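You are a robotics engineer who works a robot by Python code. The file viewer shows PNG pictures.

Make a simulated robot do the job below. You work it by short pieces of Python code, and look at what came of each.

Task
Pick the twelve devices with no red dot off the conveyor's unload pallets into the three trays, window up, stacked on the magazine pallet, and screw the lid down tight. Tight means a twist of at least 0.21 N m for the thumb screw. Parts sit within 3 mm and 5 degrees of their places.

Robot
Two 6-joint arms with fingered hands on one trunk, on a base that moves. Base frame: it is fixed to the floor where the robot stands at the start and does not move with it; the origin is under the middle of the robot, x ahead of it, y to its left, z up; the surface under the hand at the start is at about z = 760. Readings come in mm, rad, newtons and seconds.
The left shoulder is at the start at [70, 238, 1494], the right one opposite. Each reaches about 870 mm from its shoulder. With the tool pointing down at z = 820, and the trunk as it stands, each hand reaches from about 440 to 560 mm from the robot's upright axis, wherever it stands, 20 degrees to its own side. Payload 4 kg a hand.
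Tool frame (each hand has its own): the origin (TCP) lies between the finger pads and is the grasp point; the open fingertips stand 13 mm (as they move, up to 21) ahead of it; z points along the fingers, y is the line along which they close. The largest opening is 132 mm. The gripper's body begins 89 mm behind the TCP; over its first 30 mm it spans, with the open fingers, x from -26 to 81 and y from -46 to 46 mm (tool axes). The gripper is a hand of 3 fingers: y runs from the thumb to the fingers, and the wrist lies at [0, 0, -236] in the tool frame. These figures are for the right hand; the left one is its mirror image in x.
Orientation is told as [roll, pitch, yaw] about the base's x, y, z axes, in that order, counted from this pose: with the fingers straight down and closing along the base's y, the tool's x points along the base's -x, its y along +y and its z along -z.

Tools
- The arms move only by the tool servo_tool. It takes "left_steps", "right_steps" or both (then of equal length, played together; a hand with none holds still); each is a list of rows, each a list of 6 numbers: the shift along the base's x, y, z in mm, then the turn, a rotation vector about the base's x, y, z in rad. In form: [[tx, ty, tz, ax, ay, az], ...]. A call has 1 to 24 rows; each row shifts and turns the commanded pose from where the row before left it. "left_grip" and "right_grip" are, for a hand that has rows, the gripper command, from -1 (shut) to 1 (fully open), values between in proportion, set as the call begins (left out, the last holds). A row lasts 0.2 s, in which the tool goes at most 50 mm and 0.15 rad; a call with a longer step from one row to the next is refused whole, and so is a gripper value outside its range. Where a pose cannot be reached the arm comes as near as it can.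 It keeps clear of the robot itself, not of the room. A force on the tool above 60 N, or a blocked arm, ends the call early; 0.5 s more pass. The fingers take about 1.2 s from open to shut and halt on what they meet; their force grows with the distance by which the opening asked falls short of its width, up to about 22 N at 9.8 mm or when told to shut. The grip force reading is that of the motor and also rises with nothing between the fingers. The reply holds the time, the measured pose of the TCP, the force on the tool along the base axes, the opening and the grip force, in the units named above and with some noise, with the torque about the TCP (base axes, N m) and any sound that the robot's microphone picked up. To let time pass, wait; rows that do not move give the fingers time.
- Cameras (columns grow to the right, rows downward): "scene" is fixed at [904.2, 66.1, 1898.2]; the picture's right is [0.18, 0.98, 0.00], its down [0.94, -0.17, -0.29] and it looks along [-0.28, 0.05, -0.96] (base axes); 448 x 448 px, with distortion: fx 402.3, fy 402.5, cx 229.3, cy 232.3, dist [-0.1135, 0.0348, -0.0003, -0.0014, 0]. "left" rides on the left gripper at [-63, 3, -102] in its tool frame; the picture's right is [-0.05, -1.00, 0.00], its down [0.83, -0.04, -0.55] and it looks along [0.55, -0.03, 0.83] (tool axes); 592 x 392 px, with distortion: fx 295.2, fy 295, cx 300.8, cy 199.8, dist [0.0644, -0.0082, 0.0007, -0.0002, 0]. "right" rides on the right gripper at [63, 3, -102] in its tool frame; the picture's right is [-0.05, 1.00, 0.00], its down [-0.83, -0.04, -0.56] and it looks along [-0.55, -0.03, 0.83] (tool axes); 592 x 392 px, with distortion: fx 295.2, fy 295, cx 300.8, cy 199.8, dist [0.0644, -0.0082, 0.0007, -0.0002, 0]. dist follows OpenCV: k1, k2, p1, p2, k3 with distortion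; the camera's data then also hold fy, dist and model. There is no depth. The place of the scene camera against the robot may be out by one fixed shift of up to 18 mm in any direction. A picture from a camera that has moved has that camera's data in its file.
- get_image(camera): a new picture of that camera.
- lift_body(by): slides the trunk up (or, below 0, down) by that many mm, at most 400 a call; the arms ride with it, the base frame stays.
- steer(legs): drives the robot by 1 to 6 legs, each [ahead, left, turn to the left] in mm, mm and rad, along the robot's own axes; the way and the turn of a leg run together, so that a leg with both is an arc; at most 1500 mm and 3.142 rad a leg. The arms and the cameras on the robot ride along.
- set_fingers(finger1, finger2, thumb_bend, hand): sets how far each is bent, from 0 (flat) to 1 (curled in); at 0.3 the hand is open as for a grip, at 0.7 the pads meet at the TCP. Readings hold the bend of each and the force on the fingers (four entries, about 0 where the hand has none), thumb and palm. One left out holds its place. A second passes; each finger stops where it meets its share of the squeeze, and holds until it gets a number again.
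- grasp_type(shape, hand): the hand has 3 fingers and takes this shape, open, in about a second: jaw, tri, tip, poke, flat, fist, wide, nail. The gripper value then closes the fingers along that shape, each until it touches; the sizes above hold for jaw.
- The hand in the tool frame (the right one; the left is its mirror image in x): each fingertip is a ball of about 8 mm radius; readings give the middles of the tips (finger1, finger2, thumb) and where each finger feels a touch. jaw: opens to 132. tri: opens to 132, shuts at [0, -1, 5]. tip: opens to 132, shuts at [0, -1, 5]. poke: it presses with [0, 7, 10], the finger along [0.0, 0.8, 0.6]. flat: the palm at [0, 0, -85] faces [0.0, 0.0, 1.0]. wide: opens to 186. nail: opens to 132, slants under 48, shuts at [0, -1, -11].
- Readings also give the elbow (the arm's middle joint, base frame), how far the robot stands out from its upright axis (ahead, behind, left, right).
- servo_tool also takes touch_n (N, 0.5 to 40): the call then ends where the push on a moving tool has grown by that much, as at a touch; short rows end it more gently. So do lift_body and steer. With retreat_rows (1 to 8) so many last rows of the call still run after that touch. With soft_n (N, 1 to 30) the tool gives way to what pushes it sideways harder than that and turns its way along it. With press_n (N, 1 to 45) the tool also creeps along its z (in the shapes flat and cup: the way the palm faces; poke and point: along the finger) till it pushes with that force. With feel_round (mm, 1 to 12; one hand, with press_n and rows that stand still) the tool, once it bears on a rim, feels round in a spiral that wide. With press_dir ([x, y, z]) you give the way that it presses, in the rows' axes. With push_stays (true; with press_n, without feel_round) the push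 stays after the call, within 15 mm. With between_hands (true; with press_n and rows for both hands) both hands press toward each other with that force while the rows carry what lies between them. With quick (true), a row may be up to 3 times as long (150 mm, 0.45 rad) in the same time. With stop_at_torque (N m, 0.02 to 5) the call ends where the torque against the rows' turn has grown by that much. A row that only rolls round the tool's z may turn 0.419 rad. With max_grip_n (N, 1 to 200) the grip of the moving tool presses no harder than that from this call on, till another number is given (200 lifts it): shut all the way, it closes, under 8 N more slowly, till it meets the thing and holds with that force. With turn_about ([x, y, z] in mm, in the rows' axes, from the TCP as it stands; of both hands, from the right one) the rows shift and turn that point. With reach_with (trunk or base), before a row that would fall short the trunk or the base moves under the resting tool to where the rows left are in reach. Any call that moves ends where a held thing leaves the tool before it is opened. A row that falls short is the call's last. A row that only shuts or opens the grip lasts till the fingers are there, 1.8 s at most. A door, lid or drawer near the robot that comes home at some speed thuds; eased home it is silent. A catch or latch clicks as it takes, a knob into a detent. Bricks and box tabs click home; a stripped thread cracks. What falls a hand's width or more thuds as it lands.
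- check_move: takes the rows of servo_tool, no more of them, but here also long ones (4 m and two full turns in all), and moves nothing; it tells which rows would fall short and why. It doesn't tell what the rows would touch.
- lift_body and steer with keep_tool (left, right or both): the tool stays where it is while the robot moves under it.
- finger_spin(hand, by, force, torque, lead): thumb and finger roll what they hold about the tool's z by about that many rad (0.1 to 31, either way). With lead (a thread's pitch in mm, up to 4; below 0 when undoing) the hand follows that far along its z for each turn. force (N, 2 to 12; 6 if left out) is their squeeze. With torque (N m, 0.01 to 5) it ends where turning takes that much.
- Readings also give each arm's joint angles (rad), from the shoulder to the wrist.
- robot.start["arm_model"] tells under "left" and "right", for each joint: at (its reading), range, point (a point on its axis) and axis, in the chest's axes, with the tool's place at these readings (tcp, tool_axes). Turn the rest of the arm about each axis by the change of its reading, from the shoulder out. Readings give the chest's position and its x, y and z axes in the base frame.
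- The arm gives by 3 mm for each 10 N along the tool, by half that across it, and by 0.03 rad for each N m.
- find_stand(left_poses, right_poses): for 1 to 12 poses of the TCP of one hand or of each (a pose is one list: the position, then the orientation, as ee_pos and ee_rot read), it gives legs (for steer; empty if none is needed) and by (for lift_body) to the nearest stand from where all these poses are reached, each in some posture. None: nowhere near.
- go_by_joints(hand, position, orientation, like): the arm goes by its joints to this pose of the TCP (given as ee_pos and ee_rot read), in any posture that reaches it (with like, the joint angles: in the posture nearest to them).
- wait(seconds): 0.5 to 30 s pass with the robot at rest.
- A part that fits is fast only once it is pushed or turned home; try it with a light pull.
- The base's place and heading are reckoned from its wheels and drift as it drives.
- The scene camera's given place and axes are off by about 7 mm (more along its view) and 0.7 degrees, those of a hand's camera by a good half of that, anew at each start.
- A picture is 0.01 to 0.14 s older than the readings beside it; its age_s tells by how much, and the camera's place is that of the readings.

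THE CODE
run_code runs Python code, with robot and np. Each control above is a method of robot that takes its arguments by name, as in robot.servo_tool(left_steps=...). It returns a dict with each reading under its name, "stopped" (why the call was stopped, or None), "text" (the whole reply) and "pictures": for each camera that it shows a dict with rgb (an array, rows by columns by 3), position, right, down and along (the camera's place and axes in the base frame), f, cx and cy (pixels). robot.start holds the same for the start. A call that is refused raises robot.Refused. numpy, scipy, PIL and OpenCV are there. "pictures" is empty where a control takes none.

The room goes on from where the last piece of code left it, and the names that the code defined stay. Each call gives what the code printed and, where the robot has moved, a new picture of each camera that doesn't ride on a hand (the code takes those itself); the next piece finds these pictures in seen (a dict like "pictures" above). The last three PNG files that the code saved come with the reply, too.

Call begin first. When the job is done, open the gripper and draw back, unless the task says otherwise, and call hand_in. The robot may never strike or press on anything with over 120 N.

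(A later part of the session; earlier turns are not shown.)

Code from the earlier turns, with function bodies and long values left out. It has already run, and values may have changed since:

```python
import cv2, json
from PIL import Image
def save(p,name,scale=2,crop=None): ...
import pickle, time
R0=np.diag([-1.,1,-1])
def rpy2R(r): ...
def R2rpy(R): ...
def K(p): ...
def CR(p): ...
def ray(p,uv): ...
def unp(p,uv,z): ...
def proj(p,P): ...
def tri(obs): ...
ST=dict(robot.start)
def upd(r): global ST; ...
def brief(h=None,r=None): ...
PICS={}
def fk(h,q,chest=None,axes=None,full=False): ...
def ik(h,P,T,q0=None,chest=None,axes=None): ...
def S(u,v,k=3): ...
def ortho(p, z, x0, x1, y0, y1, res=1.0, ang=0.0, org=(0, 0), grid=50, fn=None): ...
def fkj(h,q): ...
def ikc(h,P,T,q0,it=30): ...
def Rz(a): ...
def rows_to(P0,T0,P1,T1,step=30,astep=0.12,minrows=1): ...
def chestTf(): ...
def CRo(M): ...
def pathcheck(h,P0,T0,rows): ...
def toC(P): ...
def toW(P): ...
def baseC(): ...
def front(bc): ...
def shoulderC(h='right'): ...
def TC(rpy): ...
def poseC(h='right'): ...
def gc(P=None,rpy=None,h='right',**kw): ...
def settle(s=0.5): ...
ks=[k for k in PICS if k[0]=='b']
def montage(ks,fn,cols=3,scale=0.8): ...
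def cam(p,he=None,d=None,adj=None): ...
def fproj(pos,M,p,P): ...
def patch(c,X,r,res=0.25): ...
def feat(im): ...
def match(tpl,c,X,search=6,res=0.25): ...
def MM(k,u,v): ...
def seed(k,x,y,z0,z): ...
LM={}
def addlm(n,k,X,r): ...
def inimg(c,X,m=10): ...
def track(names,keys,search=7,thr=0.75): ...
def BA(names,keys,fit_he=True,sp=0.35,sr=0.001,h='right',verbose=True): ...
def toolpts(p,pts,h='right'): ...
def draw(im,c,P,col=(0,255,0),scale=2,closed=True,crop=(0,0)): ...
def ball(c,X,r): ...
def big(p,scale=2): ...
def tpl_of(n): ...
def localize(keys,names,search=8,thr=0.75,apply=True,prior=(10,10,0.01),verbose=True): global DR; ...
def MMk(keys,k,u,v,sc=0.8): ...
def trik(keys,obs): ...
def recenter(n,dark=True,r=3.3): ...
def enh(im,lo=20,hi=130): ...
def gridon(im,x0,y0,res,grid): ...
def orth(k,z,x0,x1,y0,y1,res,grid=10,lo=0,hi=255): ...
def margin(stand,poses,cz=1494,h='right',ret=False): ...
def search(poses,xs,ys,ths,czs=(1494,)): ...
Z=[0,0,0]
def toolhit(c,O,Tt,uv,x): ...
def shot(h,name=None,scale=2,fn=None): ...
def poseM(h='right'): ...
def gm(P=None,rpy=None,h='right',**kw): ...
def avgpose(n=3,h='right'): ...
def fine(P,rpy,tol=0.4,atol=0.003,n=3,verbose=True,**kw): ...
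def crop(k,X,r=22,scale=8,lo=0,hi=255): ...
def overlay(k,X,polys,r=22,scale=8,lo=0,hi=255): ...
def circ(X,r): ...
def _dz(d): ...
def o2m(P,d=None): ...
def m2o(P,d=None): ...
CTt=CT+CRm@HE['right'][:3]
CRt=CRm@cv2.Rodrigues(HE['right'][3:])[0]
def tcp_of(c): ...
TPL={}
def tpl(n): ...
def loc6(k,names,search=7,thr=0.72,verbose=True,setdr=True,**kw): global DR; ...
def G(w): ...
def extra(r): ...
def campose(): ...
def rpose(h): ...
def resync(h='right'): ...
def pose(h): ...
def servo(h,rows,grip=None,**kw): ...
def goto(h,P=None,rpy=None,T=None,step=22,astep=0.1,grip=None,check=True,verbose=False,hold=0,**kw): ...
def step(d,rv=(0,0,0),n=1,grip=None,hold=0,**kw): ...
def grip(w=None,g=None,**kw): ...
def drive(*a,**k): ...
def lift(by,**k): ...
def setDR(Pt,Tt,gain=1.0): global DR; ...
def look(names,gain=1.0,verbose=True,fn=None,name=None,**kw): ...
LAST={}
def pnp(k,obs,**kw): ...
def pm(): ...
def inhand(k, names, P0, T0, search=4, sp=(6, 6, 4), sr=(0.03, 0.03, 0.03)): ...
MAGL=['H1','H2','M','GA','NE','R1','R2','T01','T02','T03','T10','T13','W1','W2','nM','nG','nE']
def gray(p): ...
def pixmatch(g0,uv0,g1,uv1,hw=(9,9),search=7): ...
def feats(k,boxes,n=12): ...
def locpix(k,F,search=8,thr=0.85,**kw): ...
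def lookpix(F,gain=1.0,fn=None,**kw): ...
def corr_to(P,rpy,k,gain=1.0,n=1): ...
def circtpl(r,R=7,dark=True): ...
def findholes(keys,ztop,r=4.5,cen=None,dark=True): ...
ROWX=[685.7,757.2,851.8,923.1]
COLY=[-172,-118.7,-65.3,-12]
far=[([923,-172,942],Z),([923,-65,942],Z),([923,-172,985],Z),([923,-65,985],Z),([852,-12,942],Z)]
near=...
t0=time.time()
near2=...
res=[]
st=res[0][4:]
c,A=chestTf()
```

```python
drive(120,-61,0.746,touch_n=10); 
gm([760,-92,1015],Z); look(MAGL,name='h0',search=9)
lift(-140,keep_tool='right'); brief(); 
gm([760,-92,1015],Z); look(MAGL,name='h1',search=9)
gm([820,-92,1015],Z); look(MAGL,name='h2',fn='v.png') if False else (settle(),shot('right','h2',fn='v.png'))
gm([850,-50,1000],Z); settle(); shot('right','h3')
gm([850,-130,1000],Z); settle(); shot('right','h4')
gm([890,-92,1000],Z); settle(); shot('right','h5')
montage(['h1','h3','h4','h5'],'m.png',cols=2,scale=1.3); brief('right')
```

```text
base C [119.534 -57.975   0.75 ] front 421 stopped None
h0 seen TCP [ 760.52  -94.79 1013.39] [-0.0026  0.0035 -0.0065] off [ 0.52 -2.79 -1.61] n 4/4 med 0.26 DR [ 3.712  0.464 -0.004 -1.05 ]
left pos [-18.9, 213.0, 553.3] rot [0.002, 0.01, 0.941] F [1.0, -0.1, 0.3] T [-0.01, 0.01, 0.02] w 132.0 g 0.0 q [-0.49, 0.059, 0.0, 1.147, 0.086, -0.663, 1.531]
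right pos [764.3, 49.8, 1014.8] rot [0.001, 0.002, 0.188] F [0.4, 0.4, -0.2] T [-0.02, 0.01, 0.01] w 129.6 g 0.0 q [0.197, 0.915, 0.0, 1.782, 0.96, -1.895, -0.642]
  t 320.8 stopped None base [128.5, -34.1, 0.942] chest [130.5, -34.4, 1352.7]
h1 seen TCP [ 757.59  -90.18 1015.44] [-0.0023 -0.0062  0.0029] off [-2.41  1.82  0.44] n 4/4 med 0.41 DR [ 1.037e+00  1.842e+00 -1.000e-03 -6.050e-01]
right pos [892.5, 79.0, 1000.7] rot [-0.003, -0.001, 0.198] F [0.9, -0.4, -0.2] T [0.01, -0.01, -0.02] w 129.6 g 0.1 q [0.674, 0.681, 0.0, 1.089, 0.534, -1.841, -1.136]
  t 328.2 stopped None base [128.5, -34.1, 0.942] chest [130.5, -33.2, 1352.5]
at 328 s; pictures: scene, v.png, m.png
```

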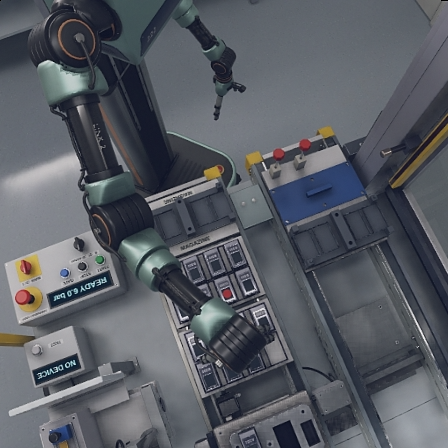

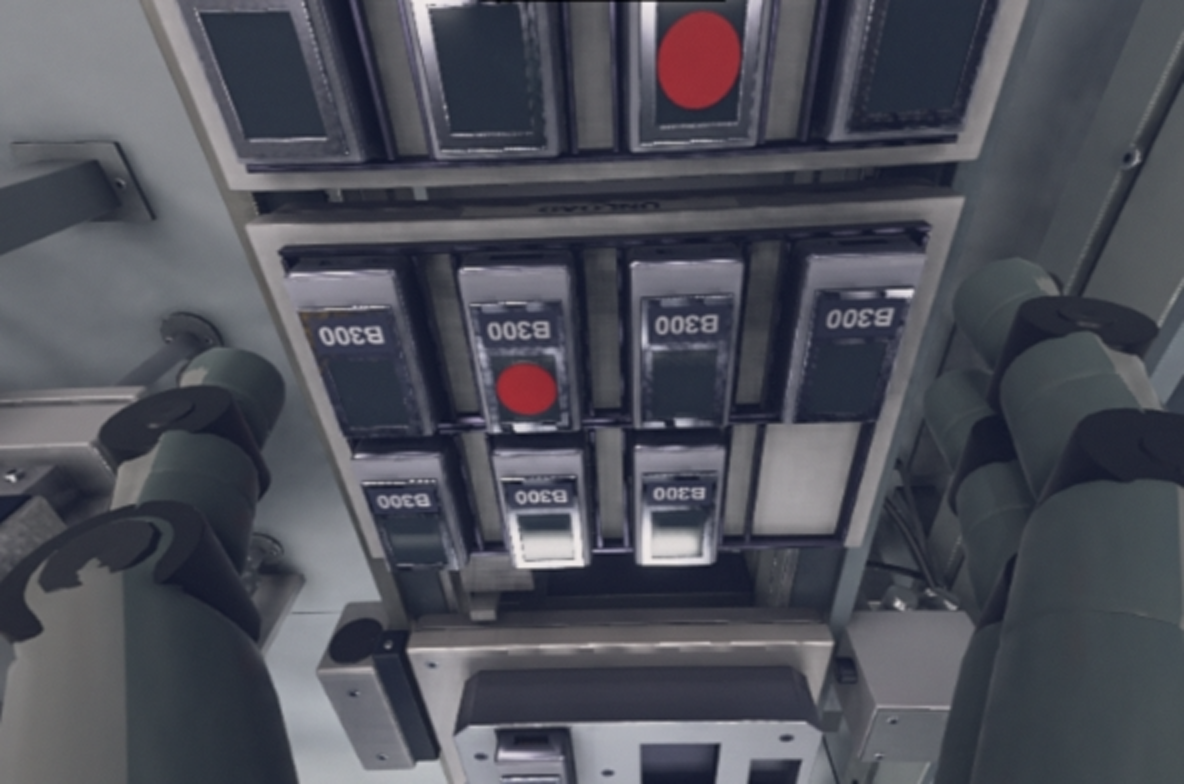

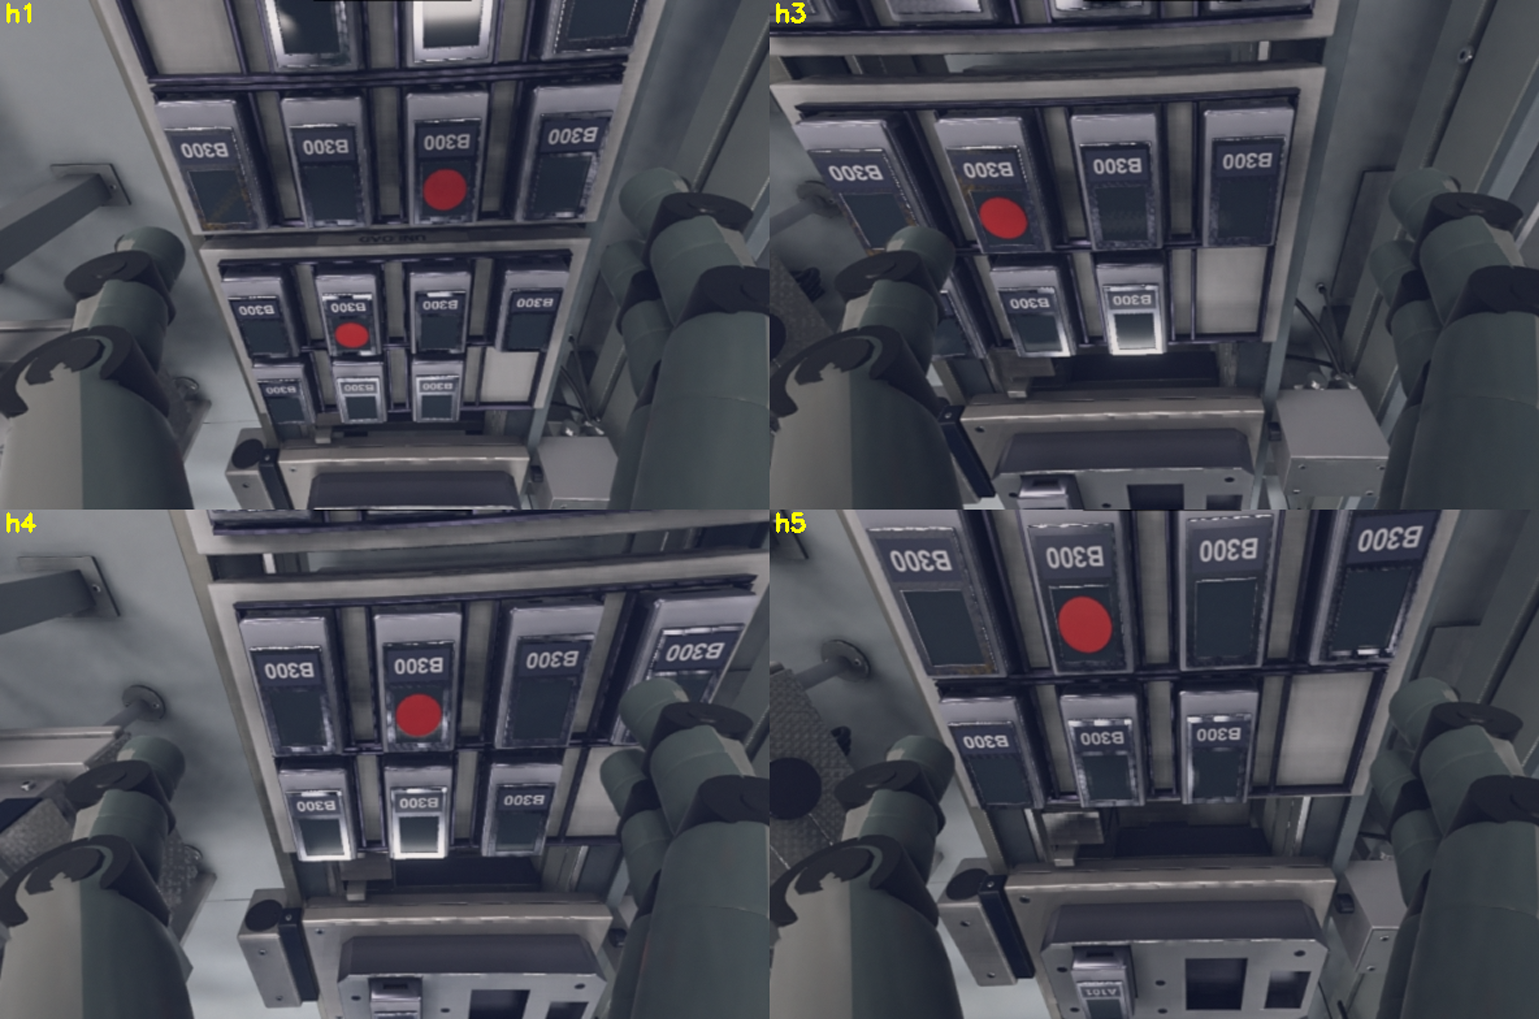

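```python
def rpatch(c,X,rx,ry,res=0.25,ang=0.): return ortho(c,X[2],-rx,rx+res/2,-ry,ry+res/2,res,ang=ang,org=X[:2],grid=0)
def match(tpl,c,X,search=6,res=0.25,ang=0.):
    rx=(tpl.shape[0]-1)/2*res; ry=(tpl.shape[1]-1)/2*res; im=feat(rpatch(c,X,rx+search,ry+search,res,ang))
    m=cv2.matchTemplate(im,tpl,cv2.TM_CCOEFF_NORMED); i,j=np.unravel_index(m.argmax(),m.shape); s=m[i,j]
    if i in(0,m.shape[0]-1) or j in(0,m.shape[1]-1): return None,0
    di=.5*(m[i-1,j]-m[i+1,j])/(m[i-1,j]-2*s+m[i+1,j]); dj=.5*(m[i,j-1]-m[i,j+1])/(m[i,j-1]-2*s+m[i,j+1])
    return np.array(X)+Rz(ang)@np.array([(i+di)*res-search,(j+dj)*res-search,0]),s
ZT=942.3
TXT=feat(rpatch(cam('v11'),match(tpl('T02'),cam('v11'),LM['T02']['X'],3)[0],5.5,11.5))
DEV=[(0,1),(0,2),(0,3),(1,0),(1,1),(1,2),(1,3),(2,0),(2,1),(2,2),(2,3),(3,0),(3,1),(3,2)]
kh=['v11','h0','h1','h2','h3','h4','h5']; allk=ks+kh+['g0','g1','g2']
for k in kh+['g0','g1','g2']: PICS[k].pop('adj',None)
for r_,c_ in DEV:
    n='D%d%d'%(r_,c_); LM[n]=dict(X=np.array([ROWX[r_]-9.8,COLY[c_],ZT]),obs={},r=0); TPL[n]=TXT
DN=['D%d%d'%d for d in DEV]
def track2(names,keys,search,thr):
    for k in keys:
        c=cam(k)
        for n in names:
            LM[n]['obs'].pop(k,None)
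            if not inimg(c,LM[n]['X'],14): continue
            X,s=match(tpl(n),c,LM[n]['X'],search)
            if X is not None and s>thr: LM[n]['obs'][k]=proj(c,X)
track2(DN,allk,6,0.78); track2(['R1','R2','M','GA','NE'],kh,6,0.85)
nm=DN+['R1','R2','M','GA','NE','H1','H2','nM','nG','nE','W1','W2']
A=BA(nm,allk,fit_he=False,sp=0.6,sr=0.002)
for j,k in enumerate(allk):
    if k in kh: PICS[k]['adj']=A[j]*[1,1,1,.001,.001,.001]
ims=[]
for k,n in [('h2','D22'),('h4','D21'),('h5','D22'),('h1','D12'),('h3','D22'),('h5','D32')]:
    X=LM[n]['X']; im=ortho(cam(k),X[2],-32,52,-30,30,0.1,org=X[:2],grid=0); ims.append(gridon(enh(im,10,170),-32,-30,0.1,5))
Image.fromarray(np.vstack([np.hstack(ims[:3]),np.hstack(ims[3:])])).save('o.png')
```

```text
HE [0. 0. 0.] [0. 0. 0.] sd [5.   5.   5.   0.01 0.01 0.01] rms px 0.08999013216749834 med 0.04540484362202335
adj rms [0.65 0.49 0.67 0.76 0.98 2.26]
D01 [ 675.84 -118.85  942.04] 16
D02 [676.02 -65.18 942.02] 15
D03 [676.21 -11.52 941.98] 15
D10 [ 748.25 -172.77  941.82] 17
D11 [ 748.38 -119.11  941.87] 15
D12 [748.55 -65.45 941.86] 16
D13 [748.73 -11.76 941.79] 15
D20 [ 842.59 -173.08  941.56] 16
D21 [ 842.75 -119.43  941.58] 16
D22 [842.93 -65.77 941.55] 16
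D23 [843.15 -12.1  941.51] 16
D30 [ 915.03 -173.32  941.48] 9
D31 [ 915.25 -119.7   941.48] 11
D32 [915.48 -66.04 941.44] 12
R1 [771.05 -65.64 941.97] 12
R2 [ 866.23 -119.76  941.43] 9
M [ 623.46 -123.88  922.35] 12
GA [623.41 -98.08 922.28] 12
NE [623.31 -62.02 922.3 ] 13
H1 [519.97 -91.87 931.99] 7
H2 [595.51 -92.12 931.78] 11
nM [492.14 -60.76 922.56] 4
nG [491.54 -88.4  922.58] 5
nE [ 491.71 -121.41  922.51] 6
W1 [566.87  60.49 908.49] 5
W2 [566.97  89.83 907.94] 3
at 328 s; pictures: o.png
```

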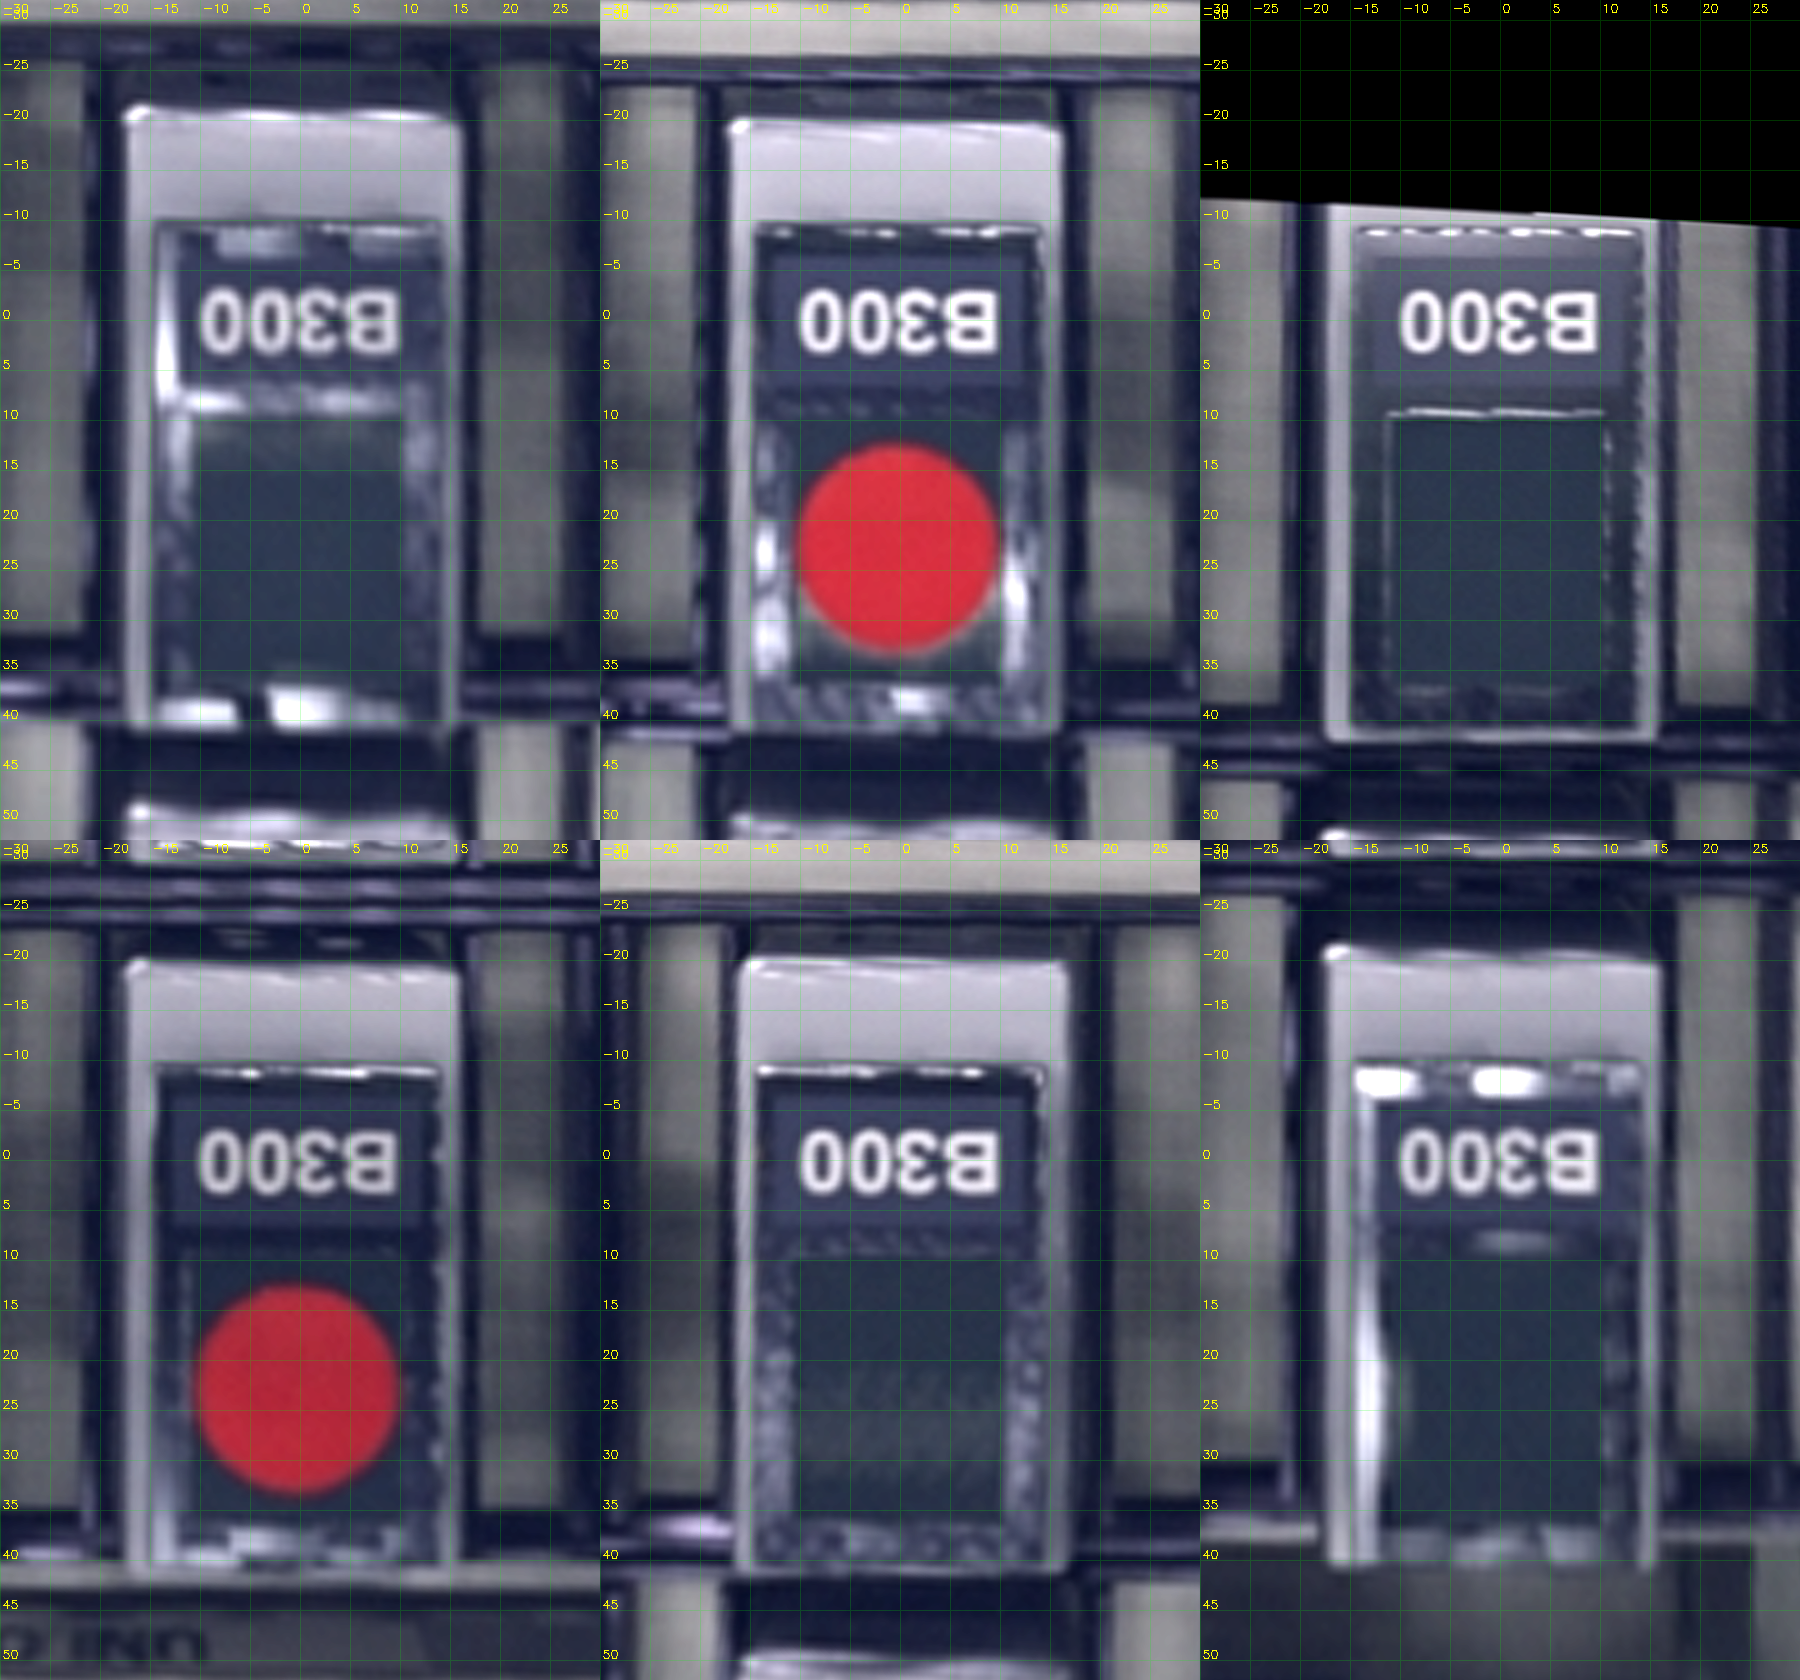

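```python
gm([780,-92,1010],Z); lift(141,keep_tool='right'); gm([700,-92,1020],Z); print(ST['chest position'])
def setf(f=None,t=None,verbose=True):
    a={}
    if f is not None: a.update(finger1=float(f),finger2=float(f))
    if t is not None: a.update(thumb_bend=float(t))
    r=upd(robot.set_fingers(hand='right',**a)); extra(r)
    if verbose: print('setf',f,t,'tips',r['right_fingertips'],'bend',r['right_bend'],'w',r['right_width'],'ff',r['right_finger forces'])
    return r
ims=[];TP=[]
for f,t in [(0.6,0.6),(0.5,0.7),(0.45,0.75),(0.4,0.8),(0.7,0.5),(0.75,0.45),(0.8,0.4)]:
    setf(f,t); settle(); p=shot('right'); TP.append(p); ims.append(p['rgb'])
montage([im for im in ims[1:]],'m.png',cols=3,scale=1)
```

```text
[129.4, -34.3, 1493.8]
setf 0.6 0.6 tips [[12.7, 34.2, 9.4], [-12.1, 32.4, 9.0], [-0.3, -42.1, 9.7]] bend [0.53, 0.54, 0.61] w 61.2 ff [0.0, 0.0, 0.0, 0.0, 0.1, 0.0]
setf 0.5 0.7 tips [[11.9, 41.3, 4.9], [-11.9, 41.2, 4.5], [0.4, -9.1, 4.1]] bend [0.5, 0.5, 0.7] w 36.3 ff [0.0, 0.1, 0.0, 0.0, 0.1, 0.1]
setf 0.45 0.75 tips [[11.9, 48.5, 6.4], [-12.3, 48.4, 5.2], [0.3, -1.1, -0.7]] bend [0.45, 0.45, 0.75] w 36.0 ff [0.0, 0.1, 0.1, 0.0, 0.1, 0.1]
setf 0.4 0.8 tips [[12.3, 57.3, 6.3], [-12.3, 57.2, 5.9], [-0.2, 8.2, -5.7]] bend [0.4, 0.4, 0.81] w 37.1 ff [0.0, 0.1, 0.0, 0.0, 0.0, 0.0]
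setf 0.7 0.5 tips [[11.4, 18.9, 6.8], [-12.6, 19.5, 6.6], [0.0, -42.0, 4.9]] bend [0.63, 0.63, 0.51] w 45.9 ff [0.1, 0.0, 0.0, 0.0, 0.1, 0.1]
setf 0.75 0.45 tips [[11.5, -0.4, -1.2], [-12.5, -1.3, -1.4], [-0.4, -50.5, 4.1]] bend [0.75, 0.75, 0.47] w 36.6 ff [0.0, 0.0, 0.0, 0.0, 0.1, 0.1]
setf 0.8 0.4 tips [[12.4, -8.0, -9.3], [-11.7, -8.1, -7.6], [-0.4, -57.9, 3.7]] bend [0.8, 0.8, 0.38] w 37.6 ff [0.0, 0.0, 0.0, 0.0, 0.0, 0.1]
at 345 s; pictures: scene, m.png
```

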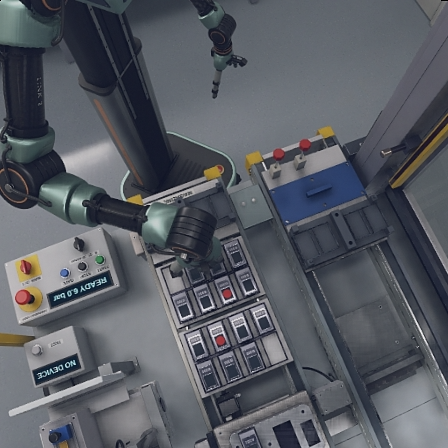

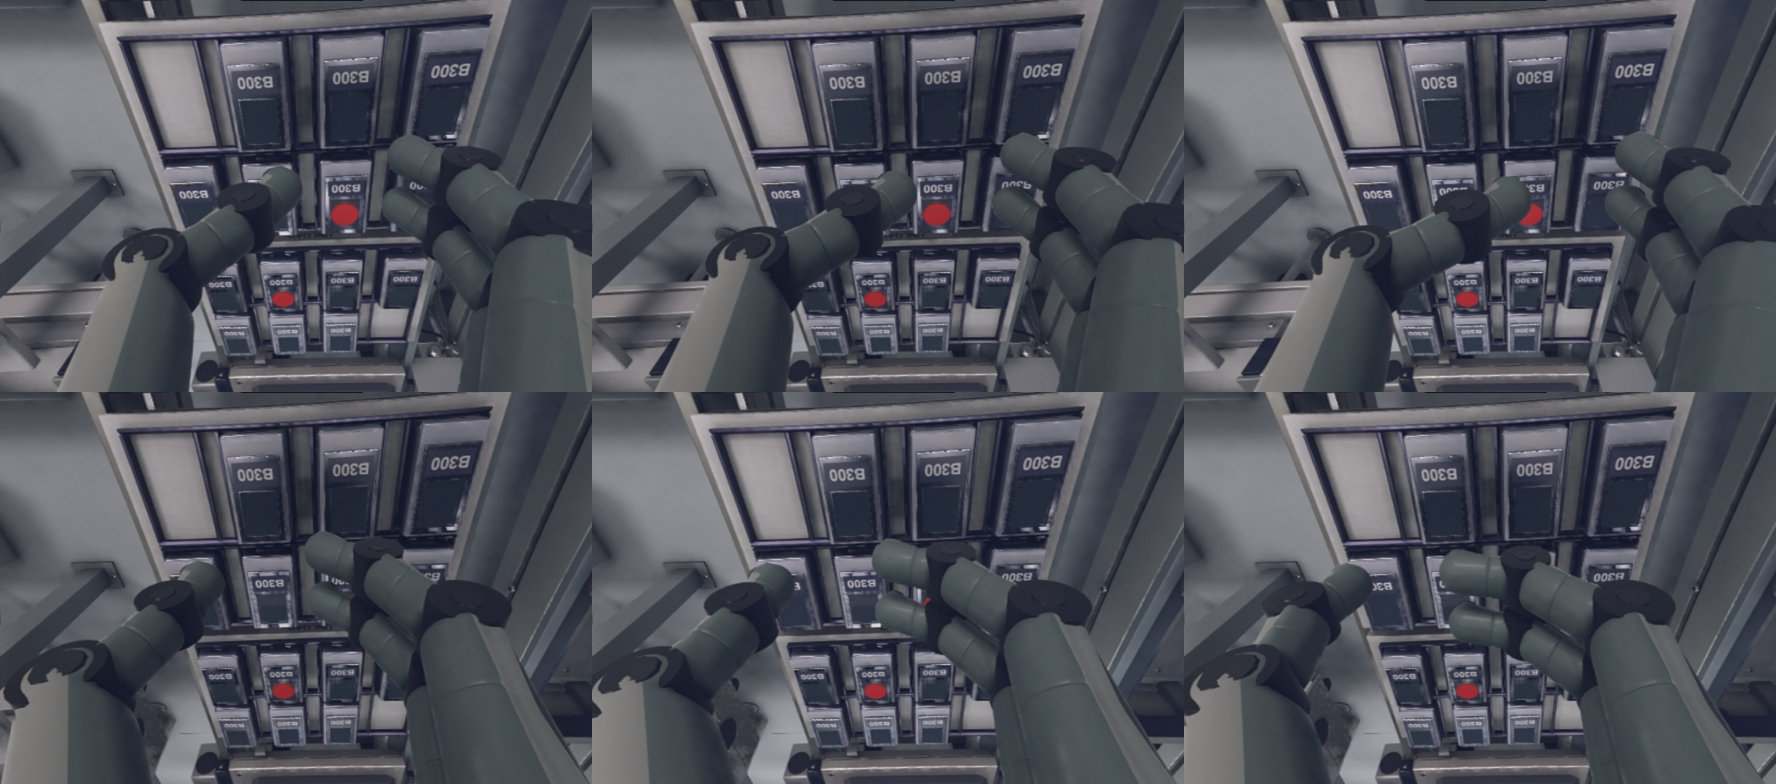

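```python
def toolhit2(p,uv,x):
    d=CRt@np.r_[cv2.undistortPoints(np.array(uv,float).reshape(1,1,2),K(p),np.array(p['dist'])).ravel(),1]; return CTt+d*(x-CTt[0])/d[0]
for i,uv,x,j in [(1,(470,157),21,0),(2,(490,157),21,0),(3,(512,157),21,0),(4,(165,205),10,2),(5,(143,207),10,2),(6,(108,204),10,2)]:
    J=toolhit2(TP[i],uv,x); t=np.array(TP[i]['st']['right_fingertips'][j]); print(i,np.round(J,1),t,'slant',np.round(np.degrees(np.arctan2(abs(J[1])-abs(t[1]),t[2]-J[2])),1))
```

```text
1 [ 21.   50.8 -16.9] [11.9 41.3  4.9] slant 23.6
2 [ 21.   56.  -17.5] [11.9 48.5  6.4] slant 17.4
3 [ 21.   61.5 -18.2] [12.3 57.3  6.3] slant 9.8
4 [ 10.  -42.1 -19.6] [ -0.1 -42.7   5. ] slant -1.5
5 [ 10.  -48.6 -20.2] [ -0.4 -50.5   4.1] slant -4.4
6 [ 10.  -60.7 -17.7] [  0.7 -55.2   3.8] slant 14.4
at 345 s; pictures: none, as the robot has not moved
```

```python
grip(60); grip(g=-0.45); print(ST['right_fingertips'],ST['right_width'])
STATIC=['M','GA','NE','nM','nG','nE','W1','W2','R1','R2']
left_dev=set(DN)
for n in STATIC: TPL.pop(n,None)
loc6('g0',STATIC+DN,setdr=False); C1,yaw1=findholes(['g0'],957.4)
# tray-frame landmarks (origin: centre of the bar's top), templates from g0
TF={}
def addtf(n,off,rx,ry,k='g0',C=None):
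    X=(C1 if C is None else C)+Rz(yaw1)@np.array(off,float); TF[n]=(np.array(off,float),feat(rpatch(cam(k),X,rx,ry)))
for n,x,y in [('a1',-34.5,-69),('a2',-34.5,-23),('a3',-34.5,23),('a4',-34.5,69),('b1',34.5,-69),('b2',34.5,-23),('b3',34.5,23),('b4',34.5,69)]:
    addtf(n,[x,y,-17.5],5.5,8 if abs(y)>50 else 5.5)
TF['hA']=(np.array([-38.,0,0]),circtpl(4.5)); TF['hB']=(np.array([38.,0,0]),circtpl(4.5))
addtf('pA',[-44,-108,0],9.5,9.5); addtf('pB',[-44,108,0],9.5,9.5)
def settray(C,yaw):
    for n,(off,t) in TF.items(): LM['t_'+n]=dict(X=C+Rz(yaw)@off,obs={}); TPL['t_'+n]=t
    return ['t_'+n for n in TF]
TRN=settray(C1,yaw1)
Image.fromarray(orth('g0',957.4,495,620,-215,30,0.2,10,20,130)).save('o.png')
def devc(n): return LM[n]['X']+[12.0,-0.4,0]
n='D03'; X=devc(n)
gm([X[0],X[1],985],Z); look(sorted(left_dev)+STATIC,search=9); print(LAST)
gm([X[0],X[1],962],Z); look(sorted(left_dev)+STATIC,gain=.6,fn='v.png'); print(LAST); pm()
```

```text
[[13.0, 23.3, 4.5], [-12.0, 24.1, 3.5], [0.6, -22.5, 2.8]] 33.0
g0 TCP [ 557.82  -91.92 1019.13] [-0.0039 -0.0039  0.0038] DR [ 1.0367e+00  1.8416e+00 -1.3000e-03 -6.0550e-01] n 16 / 16 med 0.09 
 hole [519.32 -92.15 957.4 ] on plane [519.32 -92.15 957.4 ] 1
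 hole [594.94 -92.44 957.4 ] on plane [594.94 -92.44 957.4 ] 1
 centre [557.13 -92.29 957.4 ] yaw -0.0038 span 75.62
v14 seen TCP [689.04 -12.   987.68] [-0.0001  0.0026 -0.0049] off [ 0.83 -0.08  2.68] n 12/12 med 0.08 DR [ 1.934  2.18  -0.006  2.074]
{'n': '12/12', 'med': 0.08, 'names': ['D01', 'D02', 'D03', 'D10', 'D13', 'D21', 'D22', 'D23', 'D31', 'D32', 'R1', 'R2']}
v15 seen TCP [688.29 -12.5  961.46] [-0.0019  0.0031  0.0028] off [ 0.08 -0.58 -0.54] n 7/8 med 0.09 DR [ 1.961  1.685 -0.005  1.75 ]
{'n': '7/8', 'med': 0.09, 'names': ['D01', 'D02', 'D03', 'D12', 'D13', 'D22', 'D23']}
read [687.7 -12.1 962.3] [-0.001  0.004 -0.002] F [0.1, -0.7, -0.2] T [0.02, 0.01, 0.0] w 36.1 g 0.1 ff [0.0, 0.0, 0.1, 0.0, 0.1, 0.0] stop None
at 352 s; pictures: scene, o.png, v.png
```

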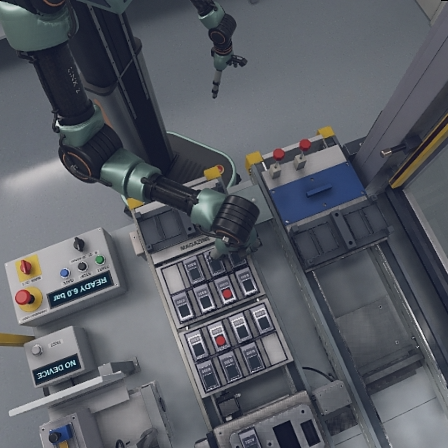

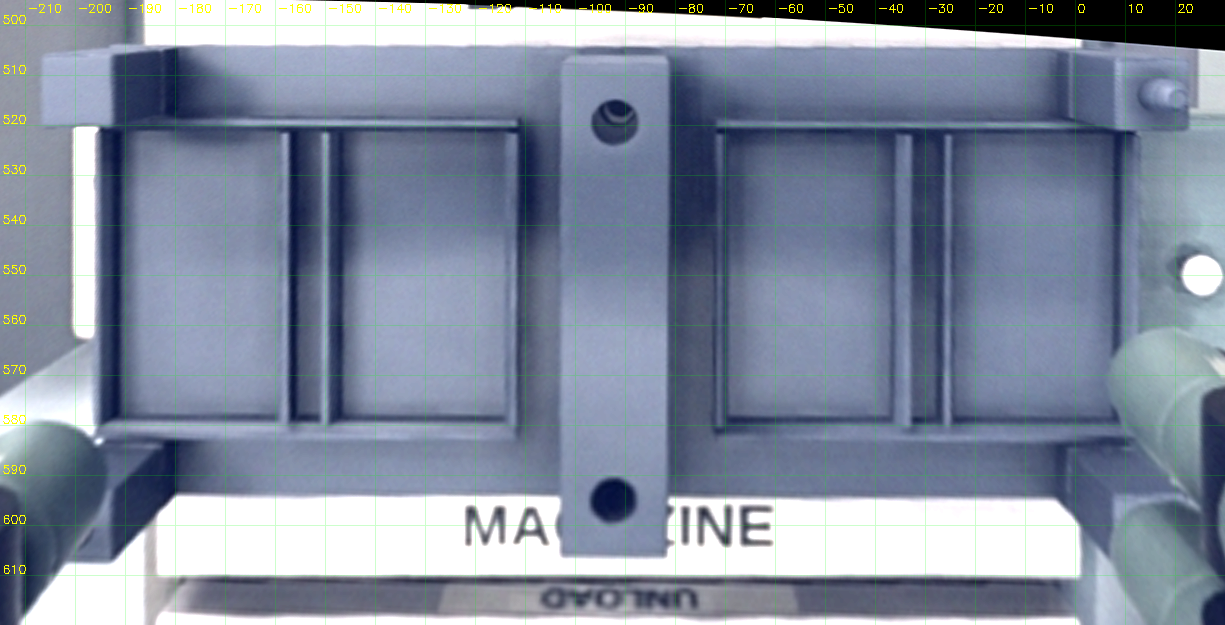

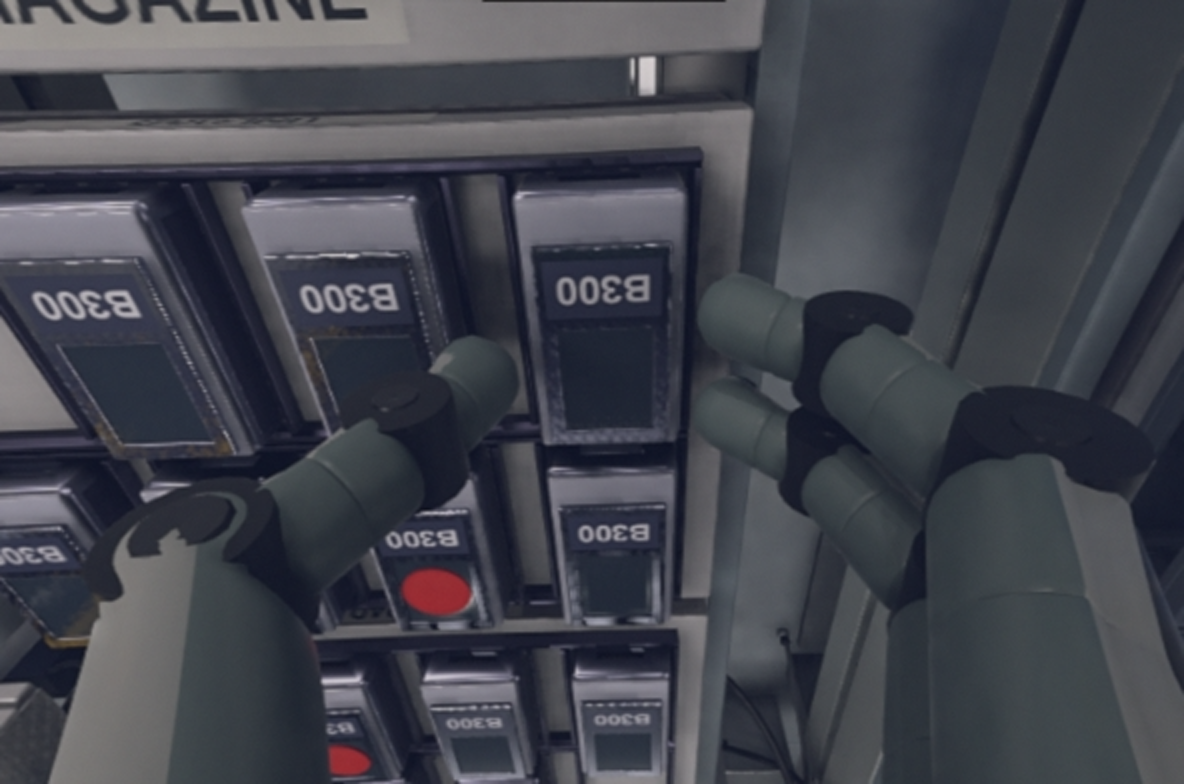

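```python
def ft(n=3):
    return np.round(np.mean([settle()['right_fingertips'] for i in range(n)],0),1)
grip(38); print(ft().tolist(),ST['right_width'])
DL=sorted(left_dev)+STATIC
gm([X[0],X[1],951],Z,step=6); look(DL,gain=.5)
gm([X[0],X[1],939.7],Z,step=3,touch_n=3); k=look(DL,gain=.3,fn='v.png'); pm()
```

```text
[[12.0, 27.2, 5.3], [-12.8, 26.6, 4.2], [0.7, -28.4, 3.9]] 37.6
v16 seen TCP [687.23 -11.8  951.2 ] [-0.0012  0.0047  0.0026] off [-0.98  0.12  0.2 ] n 7/8 med 0.16 DR [ 1.455  1.634 -0.003  1.851]
v17 seen TCP [689.21 -11.62 938.22] [-0.0046 -0.0064  0.0023] off [ 1.    0.3  -1.48] n 4/5 med 0.2 DR [ 1.745  1.664 -0.003  1.406]
read [688.4 -10.  939.1] [-0.003  0.001  0.003] F [-0.4, 1.3, 3.3] T [-0.1, -0.04, -0.01] w 36.5 g 0.2 ff [0.1, 0.0, 0.0, 0.0, 4.4, 0.0] stop None
at 357 s; pictures: scene, v.png
```

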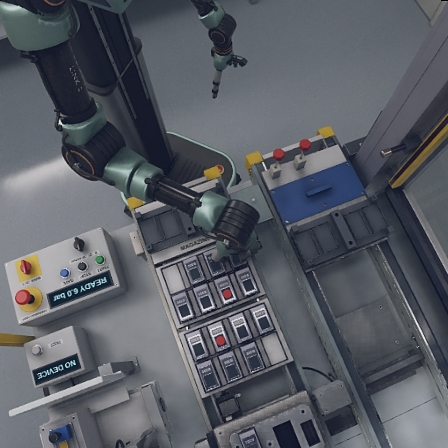

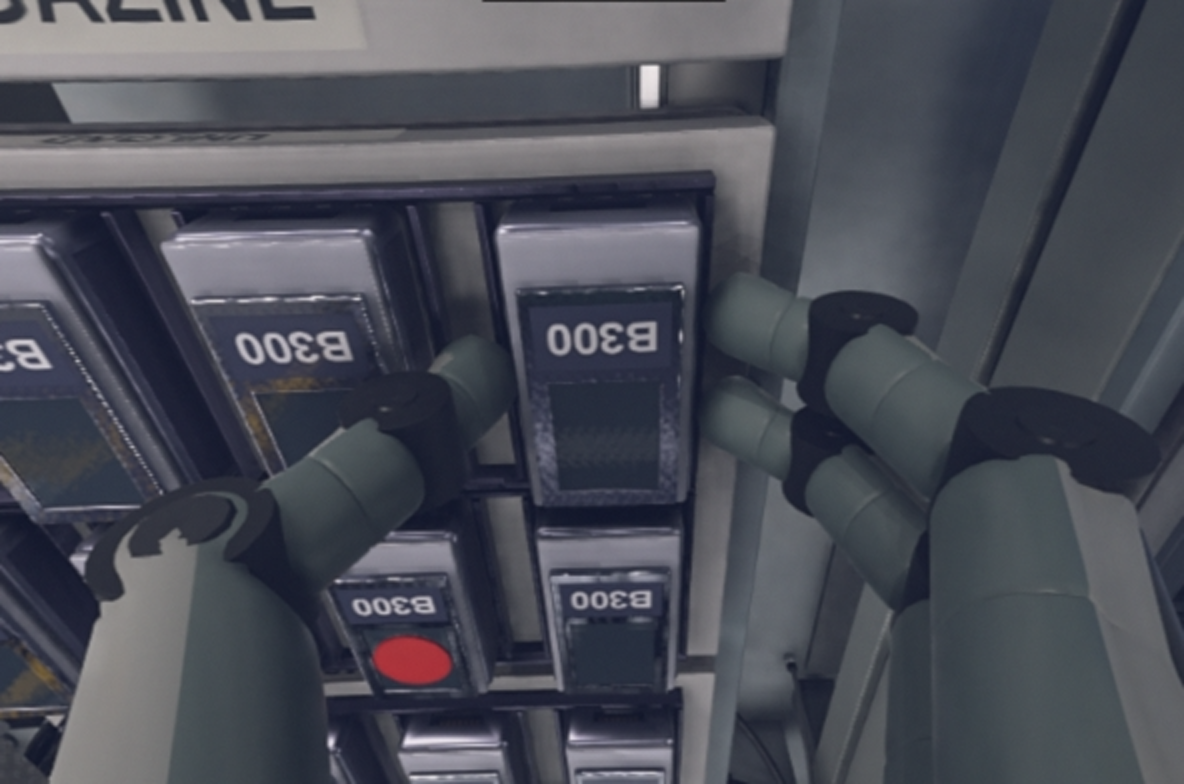

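```python
print([l for l in ST['text'].split('\n') if l.startswith('right')])
step([0,0,1.6]); k=look(DL,gain=.3); pm()
grip(g=-1,max_grip_n=12); settle(); pm(); print([l for l in ST['text'].split('\n') if l.startswith('right_f') or 'touch' in l])
k=look(DL,gain=0,fn='v.png'); kgrip=k
```

```text
['right_ee_pos: [676.3, 119.8, 937.7]', 'right_ee_rot: [-0.003, 0.001, 0.198]', 'right_ft_force: [-0.4, 1.3, 3.3]', 'right_mean force: [0.39, 1.55, 2.55]', 'right_torque: [-0.1, -0.04, -0.01]', 'right_width: 36.5', 'right_grip_force: 0.2', 'right_shape: jaw', 'right_bend: [0.58, 0.59, 0.59]', 'right_finger forces: [0.1, 0.0, 0.0, 0.0, 4.4, 0.0]', 'right_fingertips: [[12.0, 27.2, 5.3], [-12.8, 26.6, 4.2], [0.0, -27.2, 4.4]]', 'right_touch: [-, -, [0.1, -31.6, 5.3]]', 'right_joint angles: [0.103, 0.311, 0.0, 1.499, 0.307, -1.607, -0.85]', 'right_elbow: [477.3, -128.6, 1191.8]']
v18 seen TCP [689.79 -10.94 938.79] [-0.0025 -0.0121 -0.0035] off [ 1.28  0.89 -2.07] n 4/5 med 0.24 DR [ 2.147  2.042 -0.004  0.786]
read [689.2 -10.7 939.4] [-0.001  0.004 -0.002] F [-1.1, 2.3, 1.1] T [-0.01, -0.05, 0.0] w 37.5 g 0.1 ff [0.0, 0.1, 0.0, 0.1, 2.4, 0.0] stop None
read [688.9 -11.4 940.5] [-0.     0.004 -0.002] F [-0.3, 0.4, 1.2] T [0.05, 0.0, 0.0] w 31.5 g 12.3 ff [6.7, 5.8, 0.0, 0.1, 11.5, 0.1] stop None
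['right_ft_force: [-0.3, 0.4, 1.2]', 'right_finger forces: [6.7, 5.8, 0.0, 0.1, 11.5, 0.1]', 'right_fingertips: [[12.7, 24.0, 5.3], [-11.6, 23.5, 4.8], [0.1, -24.8, 4.2]]', 'right_touch: [[12.3, 18.2, 5.5], [-11.3, 18.4, 6.1], [0.1, -17.0, 4.2]]']
v19 seen TCP [689.54 -11.9  939.35] [-0.0016 -0.0081  0.0024] off [ 0.64 -0.34 -0.89] n 4/5 med 0.28 DR [ 2.147  2.042 -0.004  0.786]
at 360 s; pictures: scene, v.png
```

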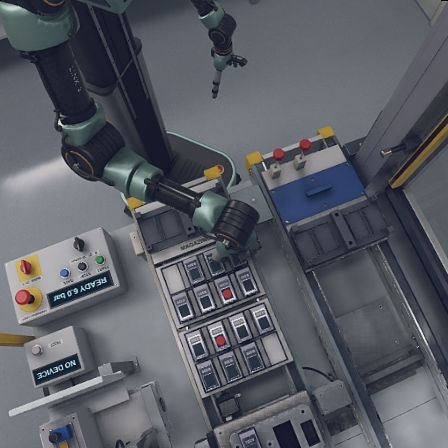

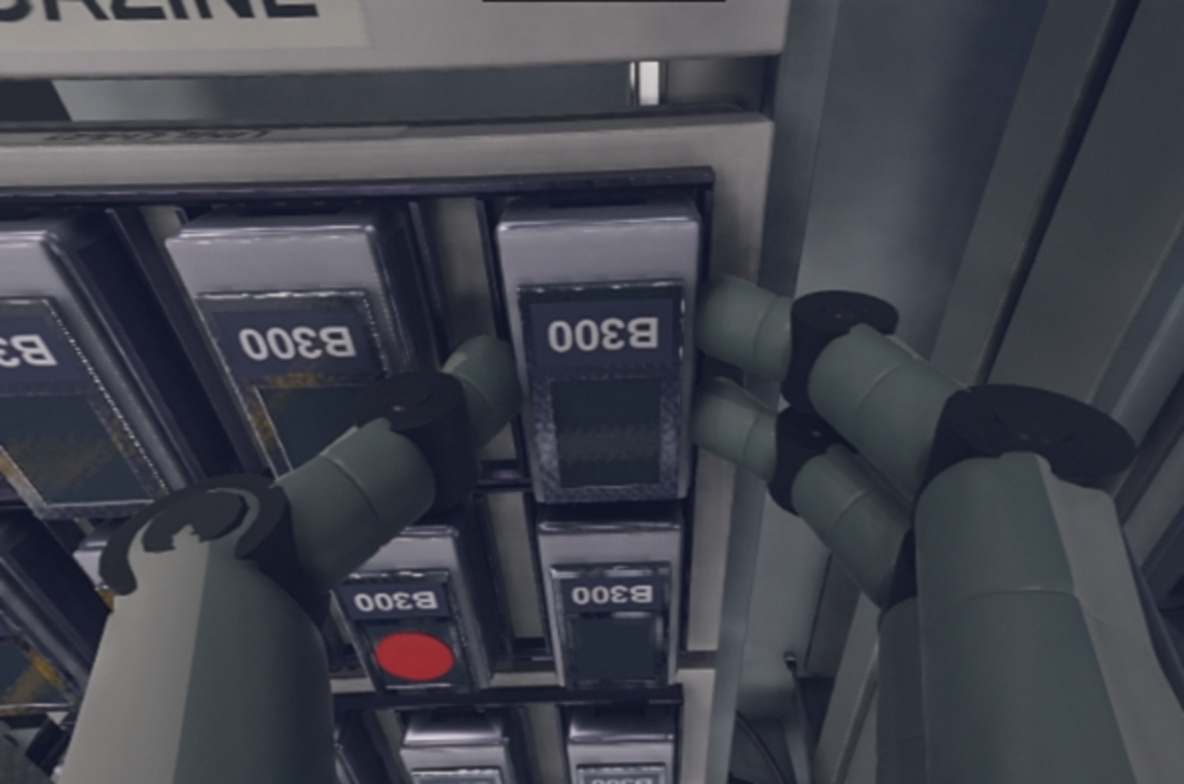

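```python
def toolcam(p):
    # camera in a frame with origin at the TCP and axes of the map at rpy 0
    M=R0@CRt; q=dict(p); q.update(position=R0@CTt,right=M[:,0],down=M[:,1],along=M[:,2]); return q
def dev_in_hand(k,z0=2.4,verbose=True):
    c=toolcam(PICS[k]); best=[]
    X0=np.array([-12.,0,z0]); X,s=match(TXT,c,X0,9)
    if X is None or s<0.6: raise RuntimeError('device not seen in hand %s'%s)
    uv=proj(c,X)
    def f(x):
        Y,s=match(TXT,c,unp(c,uv,x[0]),1.5,ang=x[1]/50); return -s
    from scipy.optimize import minimize
    r=minimize(f,[z0,0],method='Nelder-Mead',options=dict(initial_simplex=[[z0,0],[z0+2,0],[z0,1.5]],xatol=.05,fatol=1e-5))
    zs,ang=r.x[0],r.x[1]/50
    Y,s=match(TXT,c,unp(c,uv,z0),1.5,ang=ang); cen=Y+Rz(ang)@np.array([12.,-0.4,0])
    if verbose: print('  in hand: centre',np.round(cen,2),'yaw',round(ang,4),'z by scale',round(zs,1),'ncc',round(float(-r.fun),3))
    return cen,ang,zs
dev_in_hand(kgrip)
step([0,0,8],n=3); step([0,0,32],n=3); left_dev.discard('D03'); DL=sorted(left_dev)+STATIC; k=look(DL); pm()
cen,ang,zs=dev_in_hand(k)
POCK={0:-94.2,1:-43.6,2:43.6,3:94.2}
PC=C1+Rz(yaw1)@np.array([0,POCK[2],0]); print(PC)
gm([620,-40,995],Z,step=15); gm([PC[0],PC[1],990],Z,step=15); k=look(TRN+STATIC,fn='v.png'); print(LAST); dev_in_hand(k)
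```

```text
in hand: centre [-0.87  0.85  2.4 ] yaw 0.0033 z by scale 2.1 ncc 0.974
v20 seen TCP [688.8  -13.33 980.33] [-0.0006  0.0031  0.0035] off [-0.1  -1.77  0.09] n 7/8 med 0.18 DR [ 1.995 -0.083  0.     0.88 ]
read [689.5 -14.9 982. ] [-0.001  0.004  0.002] F [0.6, -0.2, -0.9] T [-0.01, 0.01, -0.02] w 31.4 g 11.8 ff [6.0, 5.4, 0.0, 0.0, 11.5, 0.0] stop None
  in hand: centre [-0.91  0.77  2.4 ] yaw 0.0052 z by scale 2.1 ncc 0.974
[557.29545876 -48.69344033 957.4       ]
v21 seen TCP [557.39 -46.82 988.57] [-0.0022  0.0001 -0.0048] off [ 0.09  1.87 -1.43] n 8/9 med 0.22 DR [ 2.319  1.572 -0.005 -0.549]
{'n': '8/9', 'med': 0.22, 'names': ['t_a1', 't_a3', 't_a4', 't_b1', 't_hA', 'W1', 'W2', 'R1']}
  in hand: centre [-0.91  0.77  2.4 ] yaw 0.0052 z by scale 2.1 ncc 0.974
at 367 s; pictures: scene, v.png
```

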